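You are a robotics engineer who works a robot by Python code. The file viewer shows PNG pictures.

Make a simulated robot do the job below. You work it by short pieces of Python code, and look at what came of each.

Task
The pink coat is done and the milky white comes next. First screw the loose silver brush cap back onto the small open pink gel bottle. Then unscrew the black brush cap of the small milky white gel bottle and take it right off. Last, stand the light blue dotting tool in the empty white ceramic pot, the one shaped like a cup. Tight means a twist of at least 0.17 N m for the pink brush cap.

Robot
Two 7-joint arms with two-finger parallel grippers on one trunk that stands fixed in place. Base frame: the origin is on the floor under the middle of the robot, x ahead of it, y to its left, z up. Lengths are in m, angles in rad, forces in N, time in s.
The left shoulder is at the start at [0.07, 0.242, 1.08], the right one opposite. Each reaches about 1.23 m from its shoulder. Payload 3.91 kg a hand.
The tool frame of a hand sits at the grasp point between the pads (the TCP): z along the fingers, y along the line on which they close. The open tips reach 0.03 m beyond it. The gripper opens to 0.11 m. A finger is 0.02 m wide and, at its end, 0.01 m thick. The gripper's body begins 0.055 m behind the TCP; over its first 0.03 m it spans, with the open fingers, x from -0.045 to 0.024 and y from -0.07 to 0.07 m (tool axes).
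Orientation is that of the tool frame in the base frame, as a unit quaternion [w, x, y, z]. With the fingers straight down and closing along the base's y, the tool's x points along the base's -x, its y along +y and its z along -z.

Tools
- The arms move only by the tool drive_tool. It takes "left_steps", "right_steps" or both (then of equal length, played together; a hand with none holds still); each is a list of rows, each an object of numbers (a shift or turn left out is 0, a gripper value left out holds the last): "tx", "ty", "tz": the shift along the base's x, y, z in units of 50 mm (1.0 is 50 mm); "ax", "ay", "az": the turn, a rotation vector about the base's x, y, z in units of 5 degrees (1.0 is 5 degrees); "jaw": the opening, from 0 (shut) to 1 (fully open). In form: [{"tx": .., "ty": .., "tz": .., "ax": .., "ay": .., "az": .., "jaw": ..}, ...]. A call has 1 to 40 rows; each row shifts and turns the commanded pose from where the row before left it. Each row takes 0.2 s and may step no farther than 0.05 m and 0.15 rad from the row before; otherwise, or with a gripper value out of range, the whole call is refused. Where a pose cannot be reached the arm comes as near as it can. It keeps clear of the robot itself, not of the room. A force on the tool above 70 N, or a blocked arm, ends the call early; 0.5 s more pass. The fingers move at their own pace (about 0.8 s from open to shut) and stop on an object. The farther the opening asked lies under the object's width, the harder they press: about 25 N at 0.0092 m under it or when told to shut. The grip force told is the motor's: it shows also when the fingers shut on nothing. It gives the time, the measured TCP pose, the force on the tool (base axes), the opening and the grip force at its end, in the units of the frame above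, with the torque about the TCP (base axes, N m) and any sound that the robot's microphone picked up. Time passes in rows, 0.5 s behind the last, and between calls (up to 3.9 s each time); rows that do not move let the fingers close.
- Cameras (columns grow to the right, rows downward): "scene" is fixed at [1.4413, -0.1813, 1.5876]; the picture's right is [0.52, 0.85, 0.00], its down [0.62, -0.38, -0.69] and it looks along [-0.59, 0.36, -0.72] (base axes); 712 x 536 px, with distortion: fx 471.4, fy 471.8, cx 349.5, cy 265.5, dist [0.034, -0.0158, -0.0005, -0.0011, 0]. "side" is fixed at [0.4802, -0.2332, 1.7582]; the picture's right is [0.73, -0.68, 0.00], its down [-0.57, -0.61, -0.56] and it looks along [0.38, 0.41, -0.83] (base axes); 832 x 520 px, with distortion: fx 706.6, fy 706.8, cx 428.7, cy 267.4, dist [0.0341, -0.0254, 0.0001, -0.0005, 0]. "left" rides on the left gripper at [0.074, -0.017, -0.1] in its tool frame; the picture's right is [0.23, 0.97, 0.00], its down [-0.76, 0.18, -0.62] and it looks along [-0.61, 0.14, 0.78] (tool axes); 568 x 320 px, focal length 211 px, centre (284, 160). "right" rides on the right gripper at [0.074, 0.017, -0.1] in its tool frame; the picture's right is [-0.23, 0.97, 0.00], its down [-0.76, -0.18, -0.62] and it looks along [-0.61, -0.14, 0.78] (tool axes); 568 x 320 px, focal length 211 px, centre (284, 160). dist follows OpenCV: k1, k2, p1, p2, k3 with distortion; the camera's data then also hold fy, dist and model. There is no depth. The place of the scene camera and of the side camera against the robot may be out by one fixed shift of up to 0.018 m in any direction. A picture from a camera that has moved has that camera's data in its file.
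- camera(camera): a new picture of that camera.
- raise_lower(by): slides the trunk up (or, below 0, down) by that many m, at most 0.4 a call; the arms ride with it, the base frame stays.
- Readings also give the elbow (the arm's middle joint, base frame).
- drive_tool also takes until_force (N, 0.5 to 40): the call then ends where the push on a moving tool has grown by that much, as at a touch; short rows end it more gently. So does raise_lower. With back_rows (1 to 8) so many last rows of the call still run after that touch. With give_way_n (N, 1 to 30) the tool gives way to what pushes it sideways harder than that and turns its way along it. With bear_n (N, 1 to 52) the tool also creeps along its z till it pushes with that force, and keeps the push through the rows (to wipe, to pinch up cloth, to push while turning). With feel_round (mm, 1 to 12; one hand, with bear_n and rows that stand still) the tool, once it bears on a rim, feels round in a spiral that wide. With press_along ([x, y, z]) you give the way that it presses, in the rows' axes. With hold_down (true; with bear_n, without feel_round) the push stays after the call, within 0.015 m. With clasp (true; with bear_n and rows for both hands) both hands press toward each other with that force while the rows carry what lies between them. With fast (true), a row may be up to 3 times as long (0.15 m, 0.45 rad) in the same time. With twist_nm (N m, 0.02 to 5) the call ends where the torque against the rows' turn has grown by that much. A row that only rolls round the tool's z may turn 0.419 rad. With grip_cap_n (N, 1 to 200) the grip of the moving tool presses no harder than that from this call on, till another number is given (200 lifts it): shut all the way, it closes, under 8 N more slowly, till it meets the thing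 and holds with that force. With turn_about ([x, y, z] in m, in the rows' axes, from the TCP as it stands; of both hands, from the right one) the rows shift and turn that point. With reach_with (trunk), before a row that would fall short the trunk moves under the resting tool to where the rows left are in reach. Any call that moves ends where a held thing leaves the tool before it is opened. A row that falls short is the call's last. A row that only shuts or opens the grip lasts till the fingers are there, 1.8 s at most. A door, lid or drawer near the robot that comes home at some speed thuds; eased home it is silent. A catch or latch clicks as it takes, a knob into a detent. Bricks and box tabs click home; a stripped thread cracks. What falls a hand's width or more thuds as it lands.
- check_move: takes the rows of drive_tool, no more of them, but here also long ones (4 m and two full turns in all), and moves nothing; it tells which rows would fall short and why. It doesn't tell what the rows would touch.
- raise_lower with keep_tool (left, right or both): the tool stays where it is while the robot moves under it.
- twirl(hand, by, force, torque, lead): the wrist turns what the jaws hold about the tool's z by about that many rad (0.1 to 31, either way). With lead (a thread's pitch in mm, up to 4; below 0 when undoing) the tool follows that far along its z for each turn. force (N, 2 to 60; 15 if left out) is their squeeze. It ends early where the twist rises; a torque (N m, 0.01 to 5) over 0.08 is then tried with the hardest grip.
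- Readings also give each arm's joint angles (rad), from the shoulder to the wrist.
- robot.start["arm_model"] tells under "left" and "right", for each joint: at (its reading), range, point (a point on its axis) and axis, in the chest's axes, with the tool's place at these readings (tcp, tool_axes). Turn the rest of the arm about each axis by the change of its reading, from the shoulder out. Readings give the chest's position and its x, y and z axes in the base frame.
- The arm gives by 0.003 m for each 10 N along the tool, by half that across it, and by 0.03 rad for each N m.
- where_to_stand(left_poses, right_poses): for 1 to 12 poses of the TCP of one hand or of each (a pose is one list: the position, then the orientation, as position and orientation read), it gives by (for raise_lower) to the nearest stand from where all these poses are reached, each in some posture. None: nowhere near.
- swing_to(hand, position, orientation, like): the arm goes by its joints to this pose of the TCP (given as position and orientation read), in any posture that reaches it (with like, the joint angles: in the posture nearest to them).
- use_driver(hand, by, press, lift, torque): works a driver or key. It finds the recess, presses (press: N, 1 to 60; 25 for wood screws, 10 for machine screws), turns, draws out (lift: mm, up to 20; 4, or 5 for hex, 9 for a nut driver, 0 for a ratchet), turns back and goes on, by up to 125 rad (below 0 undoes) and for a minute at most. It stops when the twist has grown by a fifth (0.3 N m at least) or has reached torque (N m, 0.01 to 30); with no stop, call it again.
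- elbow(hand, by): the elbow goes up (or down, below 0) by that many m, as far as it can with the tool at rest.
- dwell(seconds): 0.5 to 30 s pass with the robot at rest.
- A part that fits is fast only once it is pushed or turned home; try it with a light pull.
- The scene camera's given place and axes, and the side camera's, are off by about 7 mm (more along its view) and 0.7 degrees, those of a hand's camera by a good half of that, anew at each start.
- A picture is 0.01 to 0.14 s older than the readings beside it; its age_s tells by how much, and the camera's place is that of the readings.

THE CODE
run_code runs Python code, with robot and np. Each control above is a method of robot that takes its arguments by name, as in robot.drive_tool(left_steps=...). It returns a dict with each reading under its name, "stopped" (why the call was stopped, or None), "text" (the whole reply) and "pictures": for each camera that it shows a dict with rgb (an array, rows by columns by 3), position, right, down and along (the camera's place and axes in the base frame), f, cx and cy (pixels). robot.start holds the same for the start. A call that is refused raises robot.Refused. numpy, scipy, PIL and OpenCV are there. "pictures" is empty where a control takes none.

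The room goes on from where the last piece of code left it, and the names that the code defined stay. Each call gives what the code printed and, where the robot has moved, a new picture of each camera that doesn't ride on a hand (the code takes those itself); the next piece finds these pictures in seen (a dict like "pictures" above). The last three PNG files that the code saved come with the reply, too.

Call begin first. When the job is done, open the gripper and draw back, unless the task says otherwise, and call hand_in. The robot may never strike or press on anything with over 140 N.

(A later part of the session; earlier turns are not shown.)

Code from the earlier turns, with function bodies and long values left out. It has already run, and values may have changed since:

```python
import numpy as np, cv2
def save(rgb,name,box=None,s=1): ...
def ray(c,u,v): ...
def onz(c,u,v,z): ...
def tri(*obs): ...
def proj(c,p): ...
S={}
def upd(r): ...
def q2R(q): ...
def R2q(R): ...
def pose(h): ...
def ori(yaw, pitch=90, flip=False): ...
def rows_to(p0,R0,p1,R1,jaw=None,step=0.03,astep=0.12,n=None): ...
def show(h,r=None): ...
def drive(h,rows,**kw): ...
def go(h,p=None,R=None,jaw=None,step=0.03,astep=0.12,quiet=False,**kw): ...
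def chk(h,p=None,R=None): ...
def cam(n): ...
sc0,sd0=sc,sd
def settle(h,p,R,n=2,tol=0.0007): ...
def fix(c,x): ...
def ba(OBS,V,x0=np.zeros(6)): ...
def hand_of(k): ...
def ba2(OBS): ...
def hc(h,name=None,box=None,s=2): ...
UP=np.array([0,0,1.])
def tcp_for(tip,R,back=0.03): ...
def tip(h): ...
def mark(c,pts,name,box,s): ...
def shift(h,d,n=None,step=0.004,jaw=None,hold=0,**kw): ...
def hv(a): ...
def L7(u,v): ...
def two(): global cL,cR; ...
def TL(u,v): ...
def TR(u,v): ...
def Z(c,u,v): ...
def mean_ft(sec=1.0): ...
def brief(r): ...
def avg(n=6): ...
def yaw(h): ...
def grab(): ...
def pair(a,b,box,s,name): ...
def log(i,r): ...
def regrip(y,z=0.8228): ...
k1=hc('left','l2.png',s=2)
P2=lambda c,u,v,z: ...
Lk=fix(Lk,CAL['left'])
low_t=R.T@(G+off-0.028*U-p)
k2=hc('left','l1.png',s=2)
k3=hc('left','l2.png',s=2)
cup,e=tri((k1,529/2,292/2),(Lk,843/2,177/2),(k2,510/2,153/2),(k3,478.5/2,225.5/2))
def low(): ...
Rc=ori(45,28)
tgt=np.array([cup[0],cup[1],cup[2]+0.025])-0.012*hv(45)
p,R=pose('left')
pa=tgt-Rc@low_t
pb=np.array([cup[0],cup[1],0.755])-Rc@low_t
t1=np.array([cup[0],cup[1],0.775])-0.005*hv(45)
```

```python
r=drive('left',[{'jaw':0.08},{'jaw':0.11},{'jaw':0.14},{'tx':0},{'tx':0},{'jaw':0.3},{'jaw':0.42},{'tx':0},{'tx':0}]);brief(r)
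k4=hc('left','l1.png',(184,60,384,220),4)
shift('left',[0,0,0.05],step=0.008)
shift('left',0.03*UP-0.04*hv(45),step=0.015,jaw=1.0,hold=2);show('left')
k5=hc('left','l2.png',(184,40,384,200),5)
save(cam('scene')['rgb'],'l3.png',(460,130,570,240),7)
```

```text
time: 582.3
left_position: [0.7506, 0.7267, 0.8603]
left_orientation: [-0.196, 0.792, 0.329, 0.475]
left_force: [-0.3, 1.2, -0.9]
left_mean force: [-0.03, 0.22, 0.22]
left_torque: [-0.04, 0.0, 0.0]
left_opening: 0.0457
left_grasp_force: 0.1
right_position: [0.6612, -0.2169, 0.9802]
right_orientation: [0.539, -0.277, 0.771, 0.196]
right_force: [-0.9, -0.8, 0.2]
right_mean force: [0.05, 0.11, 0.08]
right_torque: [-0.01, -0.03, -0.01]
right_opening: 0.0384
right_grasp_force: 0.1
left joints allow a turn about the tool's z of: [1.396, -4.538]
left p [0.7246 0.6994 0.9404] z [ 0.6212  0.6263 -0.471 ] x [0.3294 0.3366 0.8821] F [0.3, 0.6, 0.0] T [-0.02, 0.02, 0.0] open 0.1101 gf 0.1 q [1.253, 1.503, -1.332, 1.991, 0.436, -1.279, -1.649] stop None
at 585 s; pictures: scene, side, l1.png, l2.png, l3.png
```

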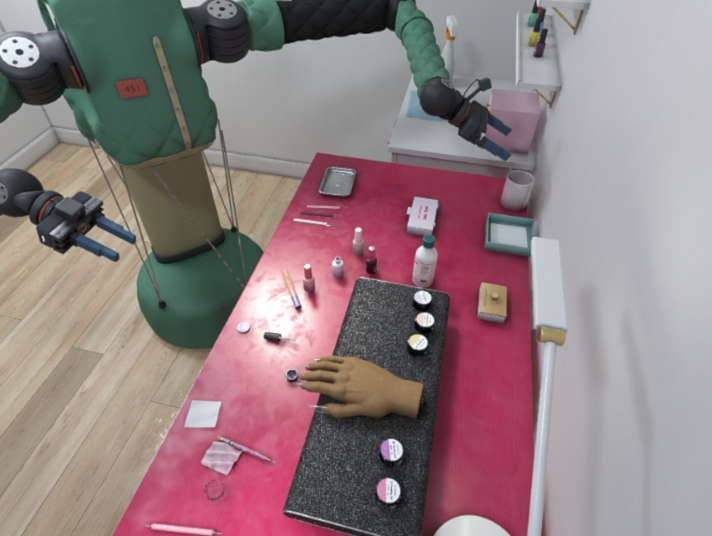

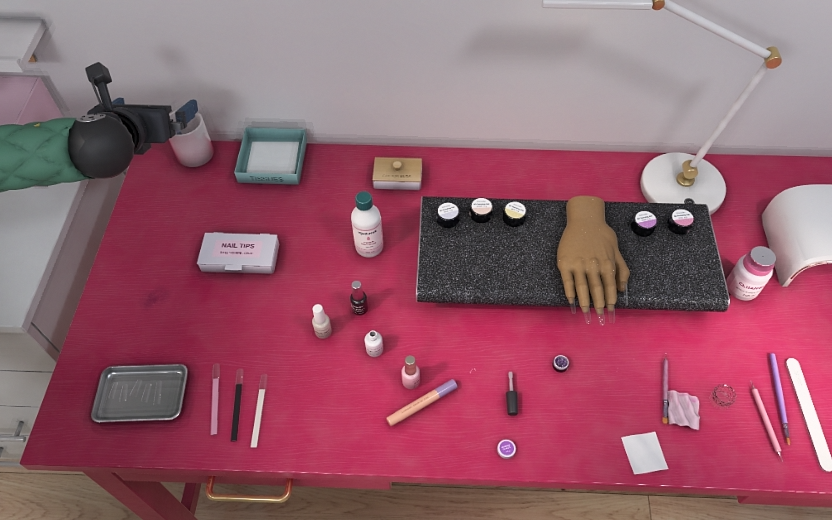

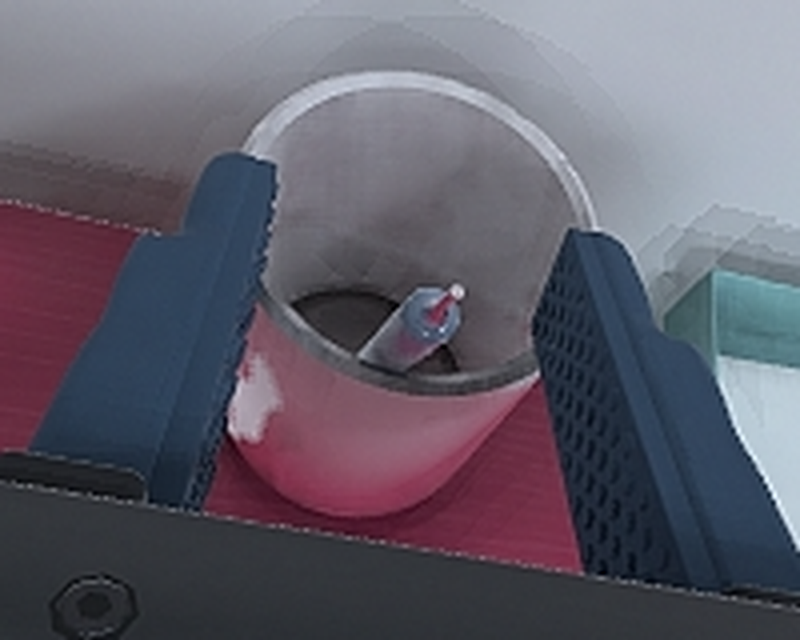

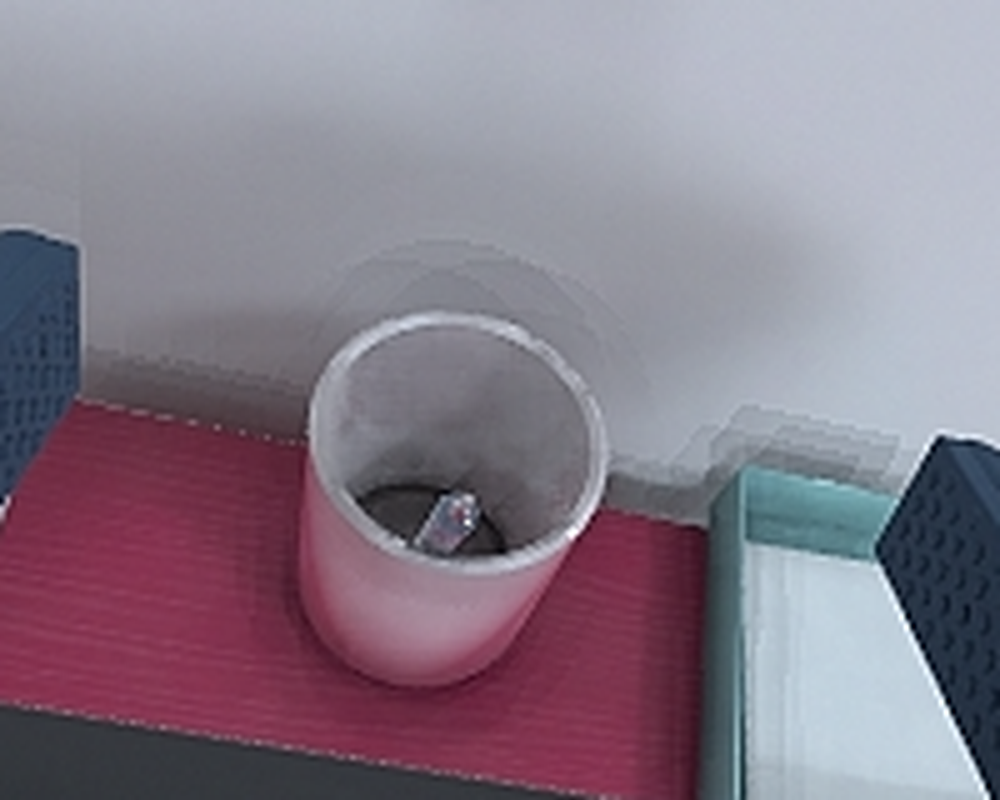

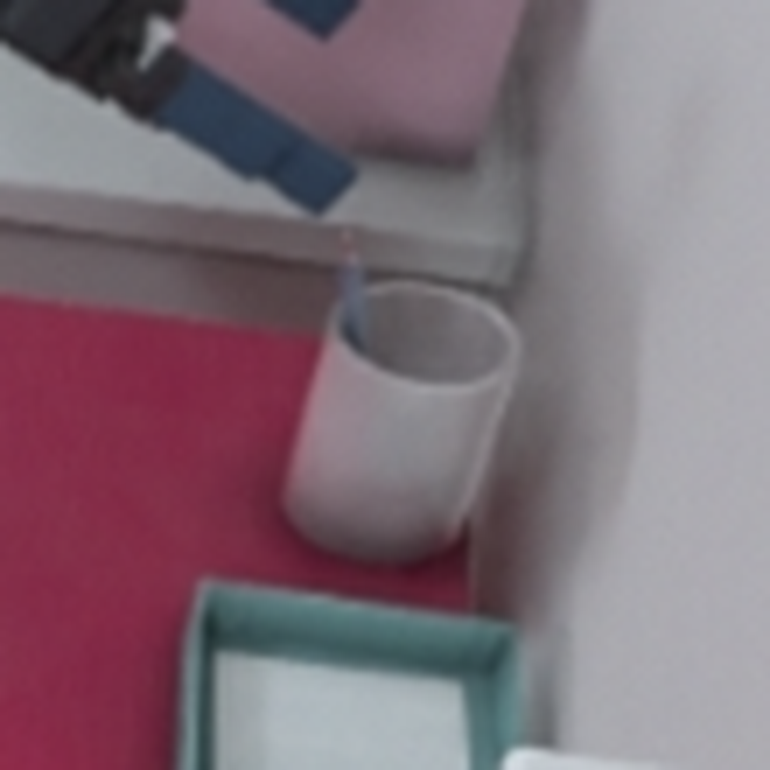

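```python
go('left',[0.64,0.50,1.08],ori(40,50),step=0.025,quiet=True)
go('left',[0.56,0.38,1.14],ori(30,55),step=0.025)
go('right',[0.62,-0.28,1.04],ori(40,20,True),step=0.025,jaw=1.0)
upd(robot.dwell(seconds=4))
e1=cam('side');e2=cam('scene')
df=np.abs(cv2.GaussianBlur(e1['rgb'],(3,3),0).astype(int)-cv2.GaussianBlur(sd0['rgb'],(3,3),0).astype(int)).max(2)
save(np.clip(df*4,0,255).astype(np.uint8),'l1.png',s=1.5)
save(e2['rgb'],'l2.png',(230,150,560,400),4)
```

```text
left p [0.5606 0.3809 1.1409] z [ 0.4928  0.2908 -0.8201] x [0.7099 0.4107 0.5722] F [0.5, 0.1, 0.8] T [0.01, -0.01, -0.04] open 0.1101 gf 0.1 q [1.578, 1.253, -1.025, 2.393, 1.333, -1.965, -1.649] stop None
right p [ 0.6196 -0.2823  1.0406] z [ 0.7177  0.6057 -0.3436] x [-0.2633 -0.2207 -0.9391] F [-0.1, 0.3, -0.1] T [-0.04, 0.01, 0.02] open 0.1101 gf 0.0 q [1.033, 1.463, -0.935, 2.426, -2.021, 0.515, -2.625] stop None
at 596 s; pictures: scene, side, l1.png, l2.png
```

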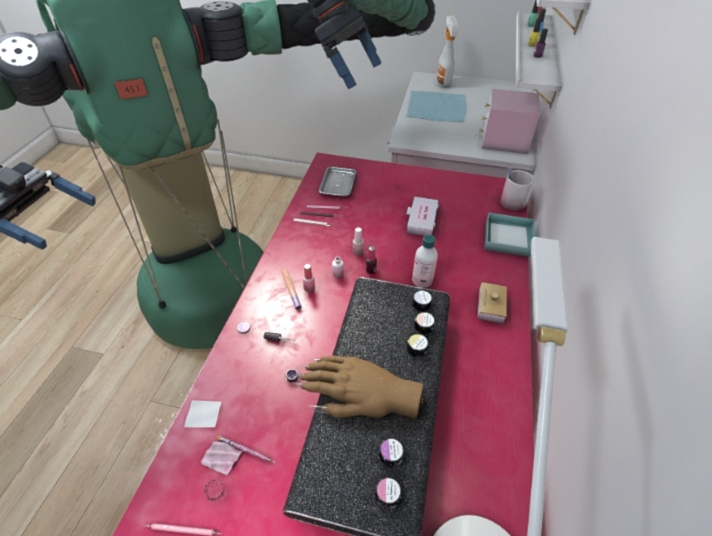

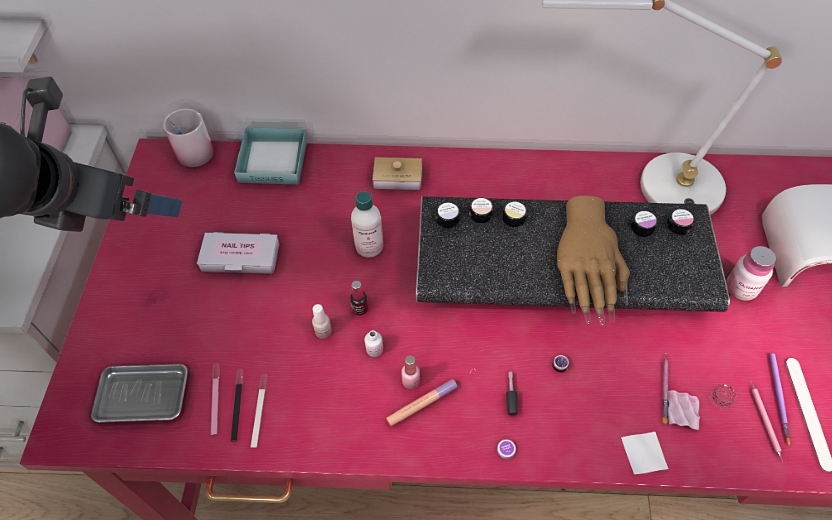

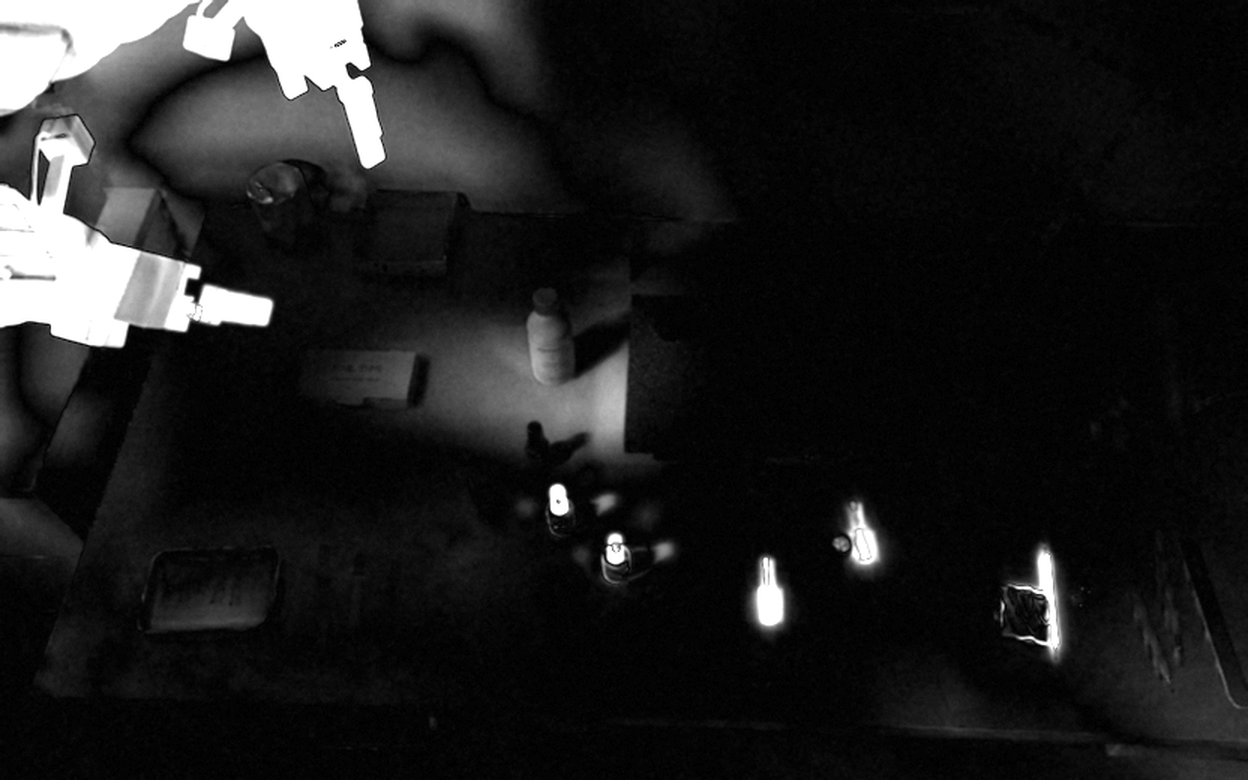

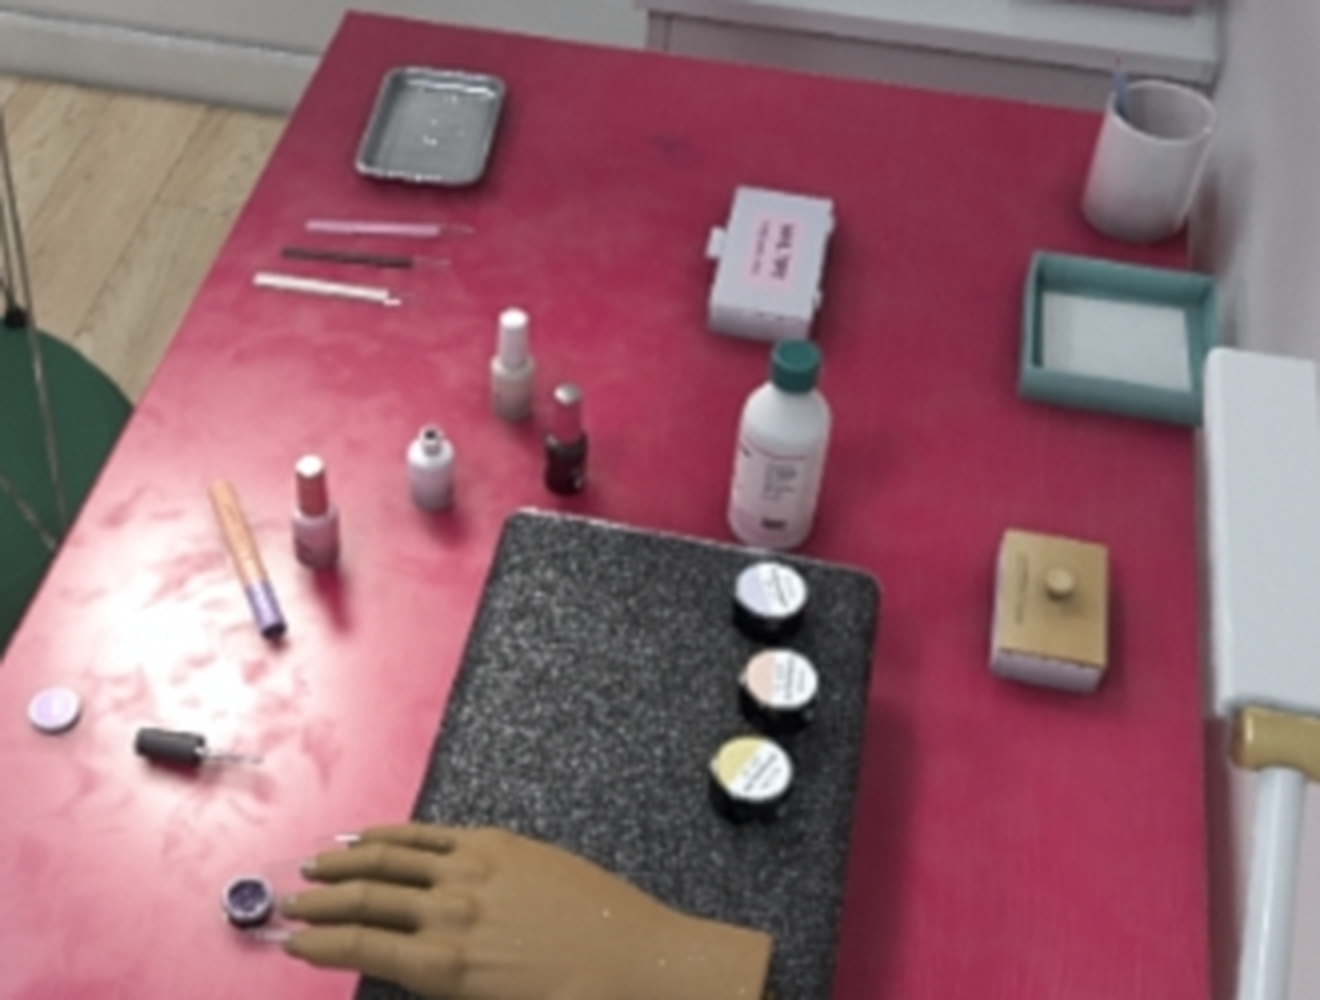

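Request:
hand_in()

```text
Handed in.
```

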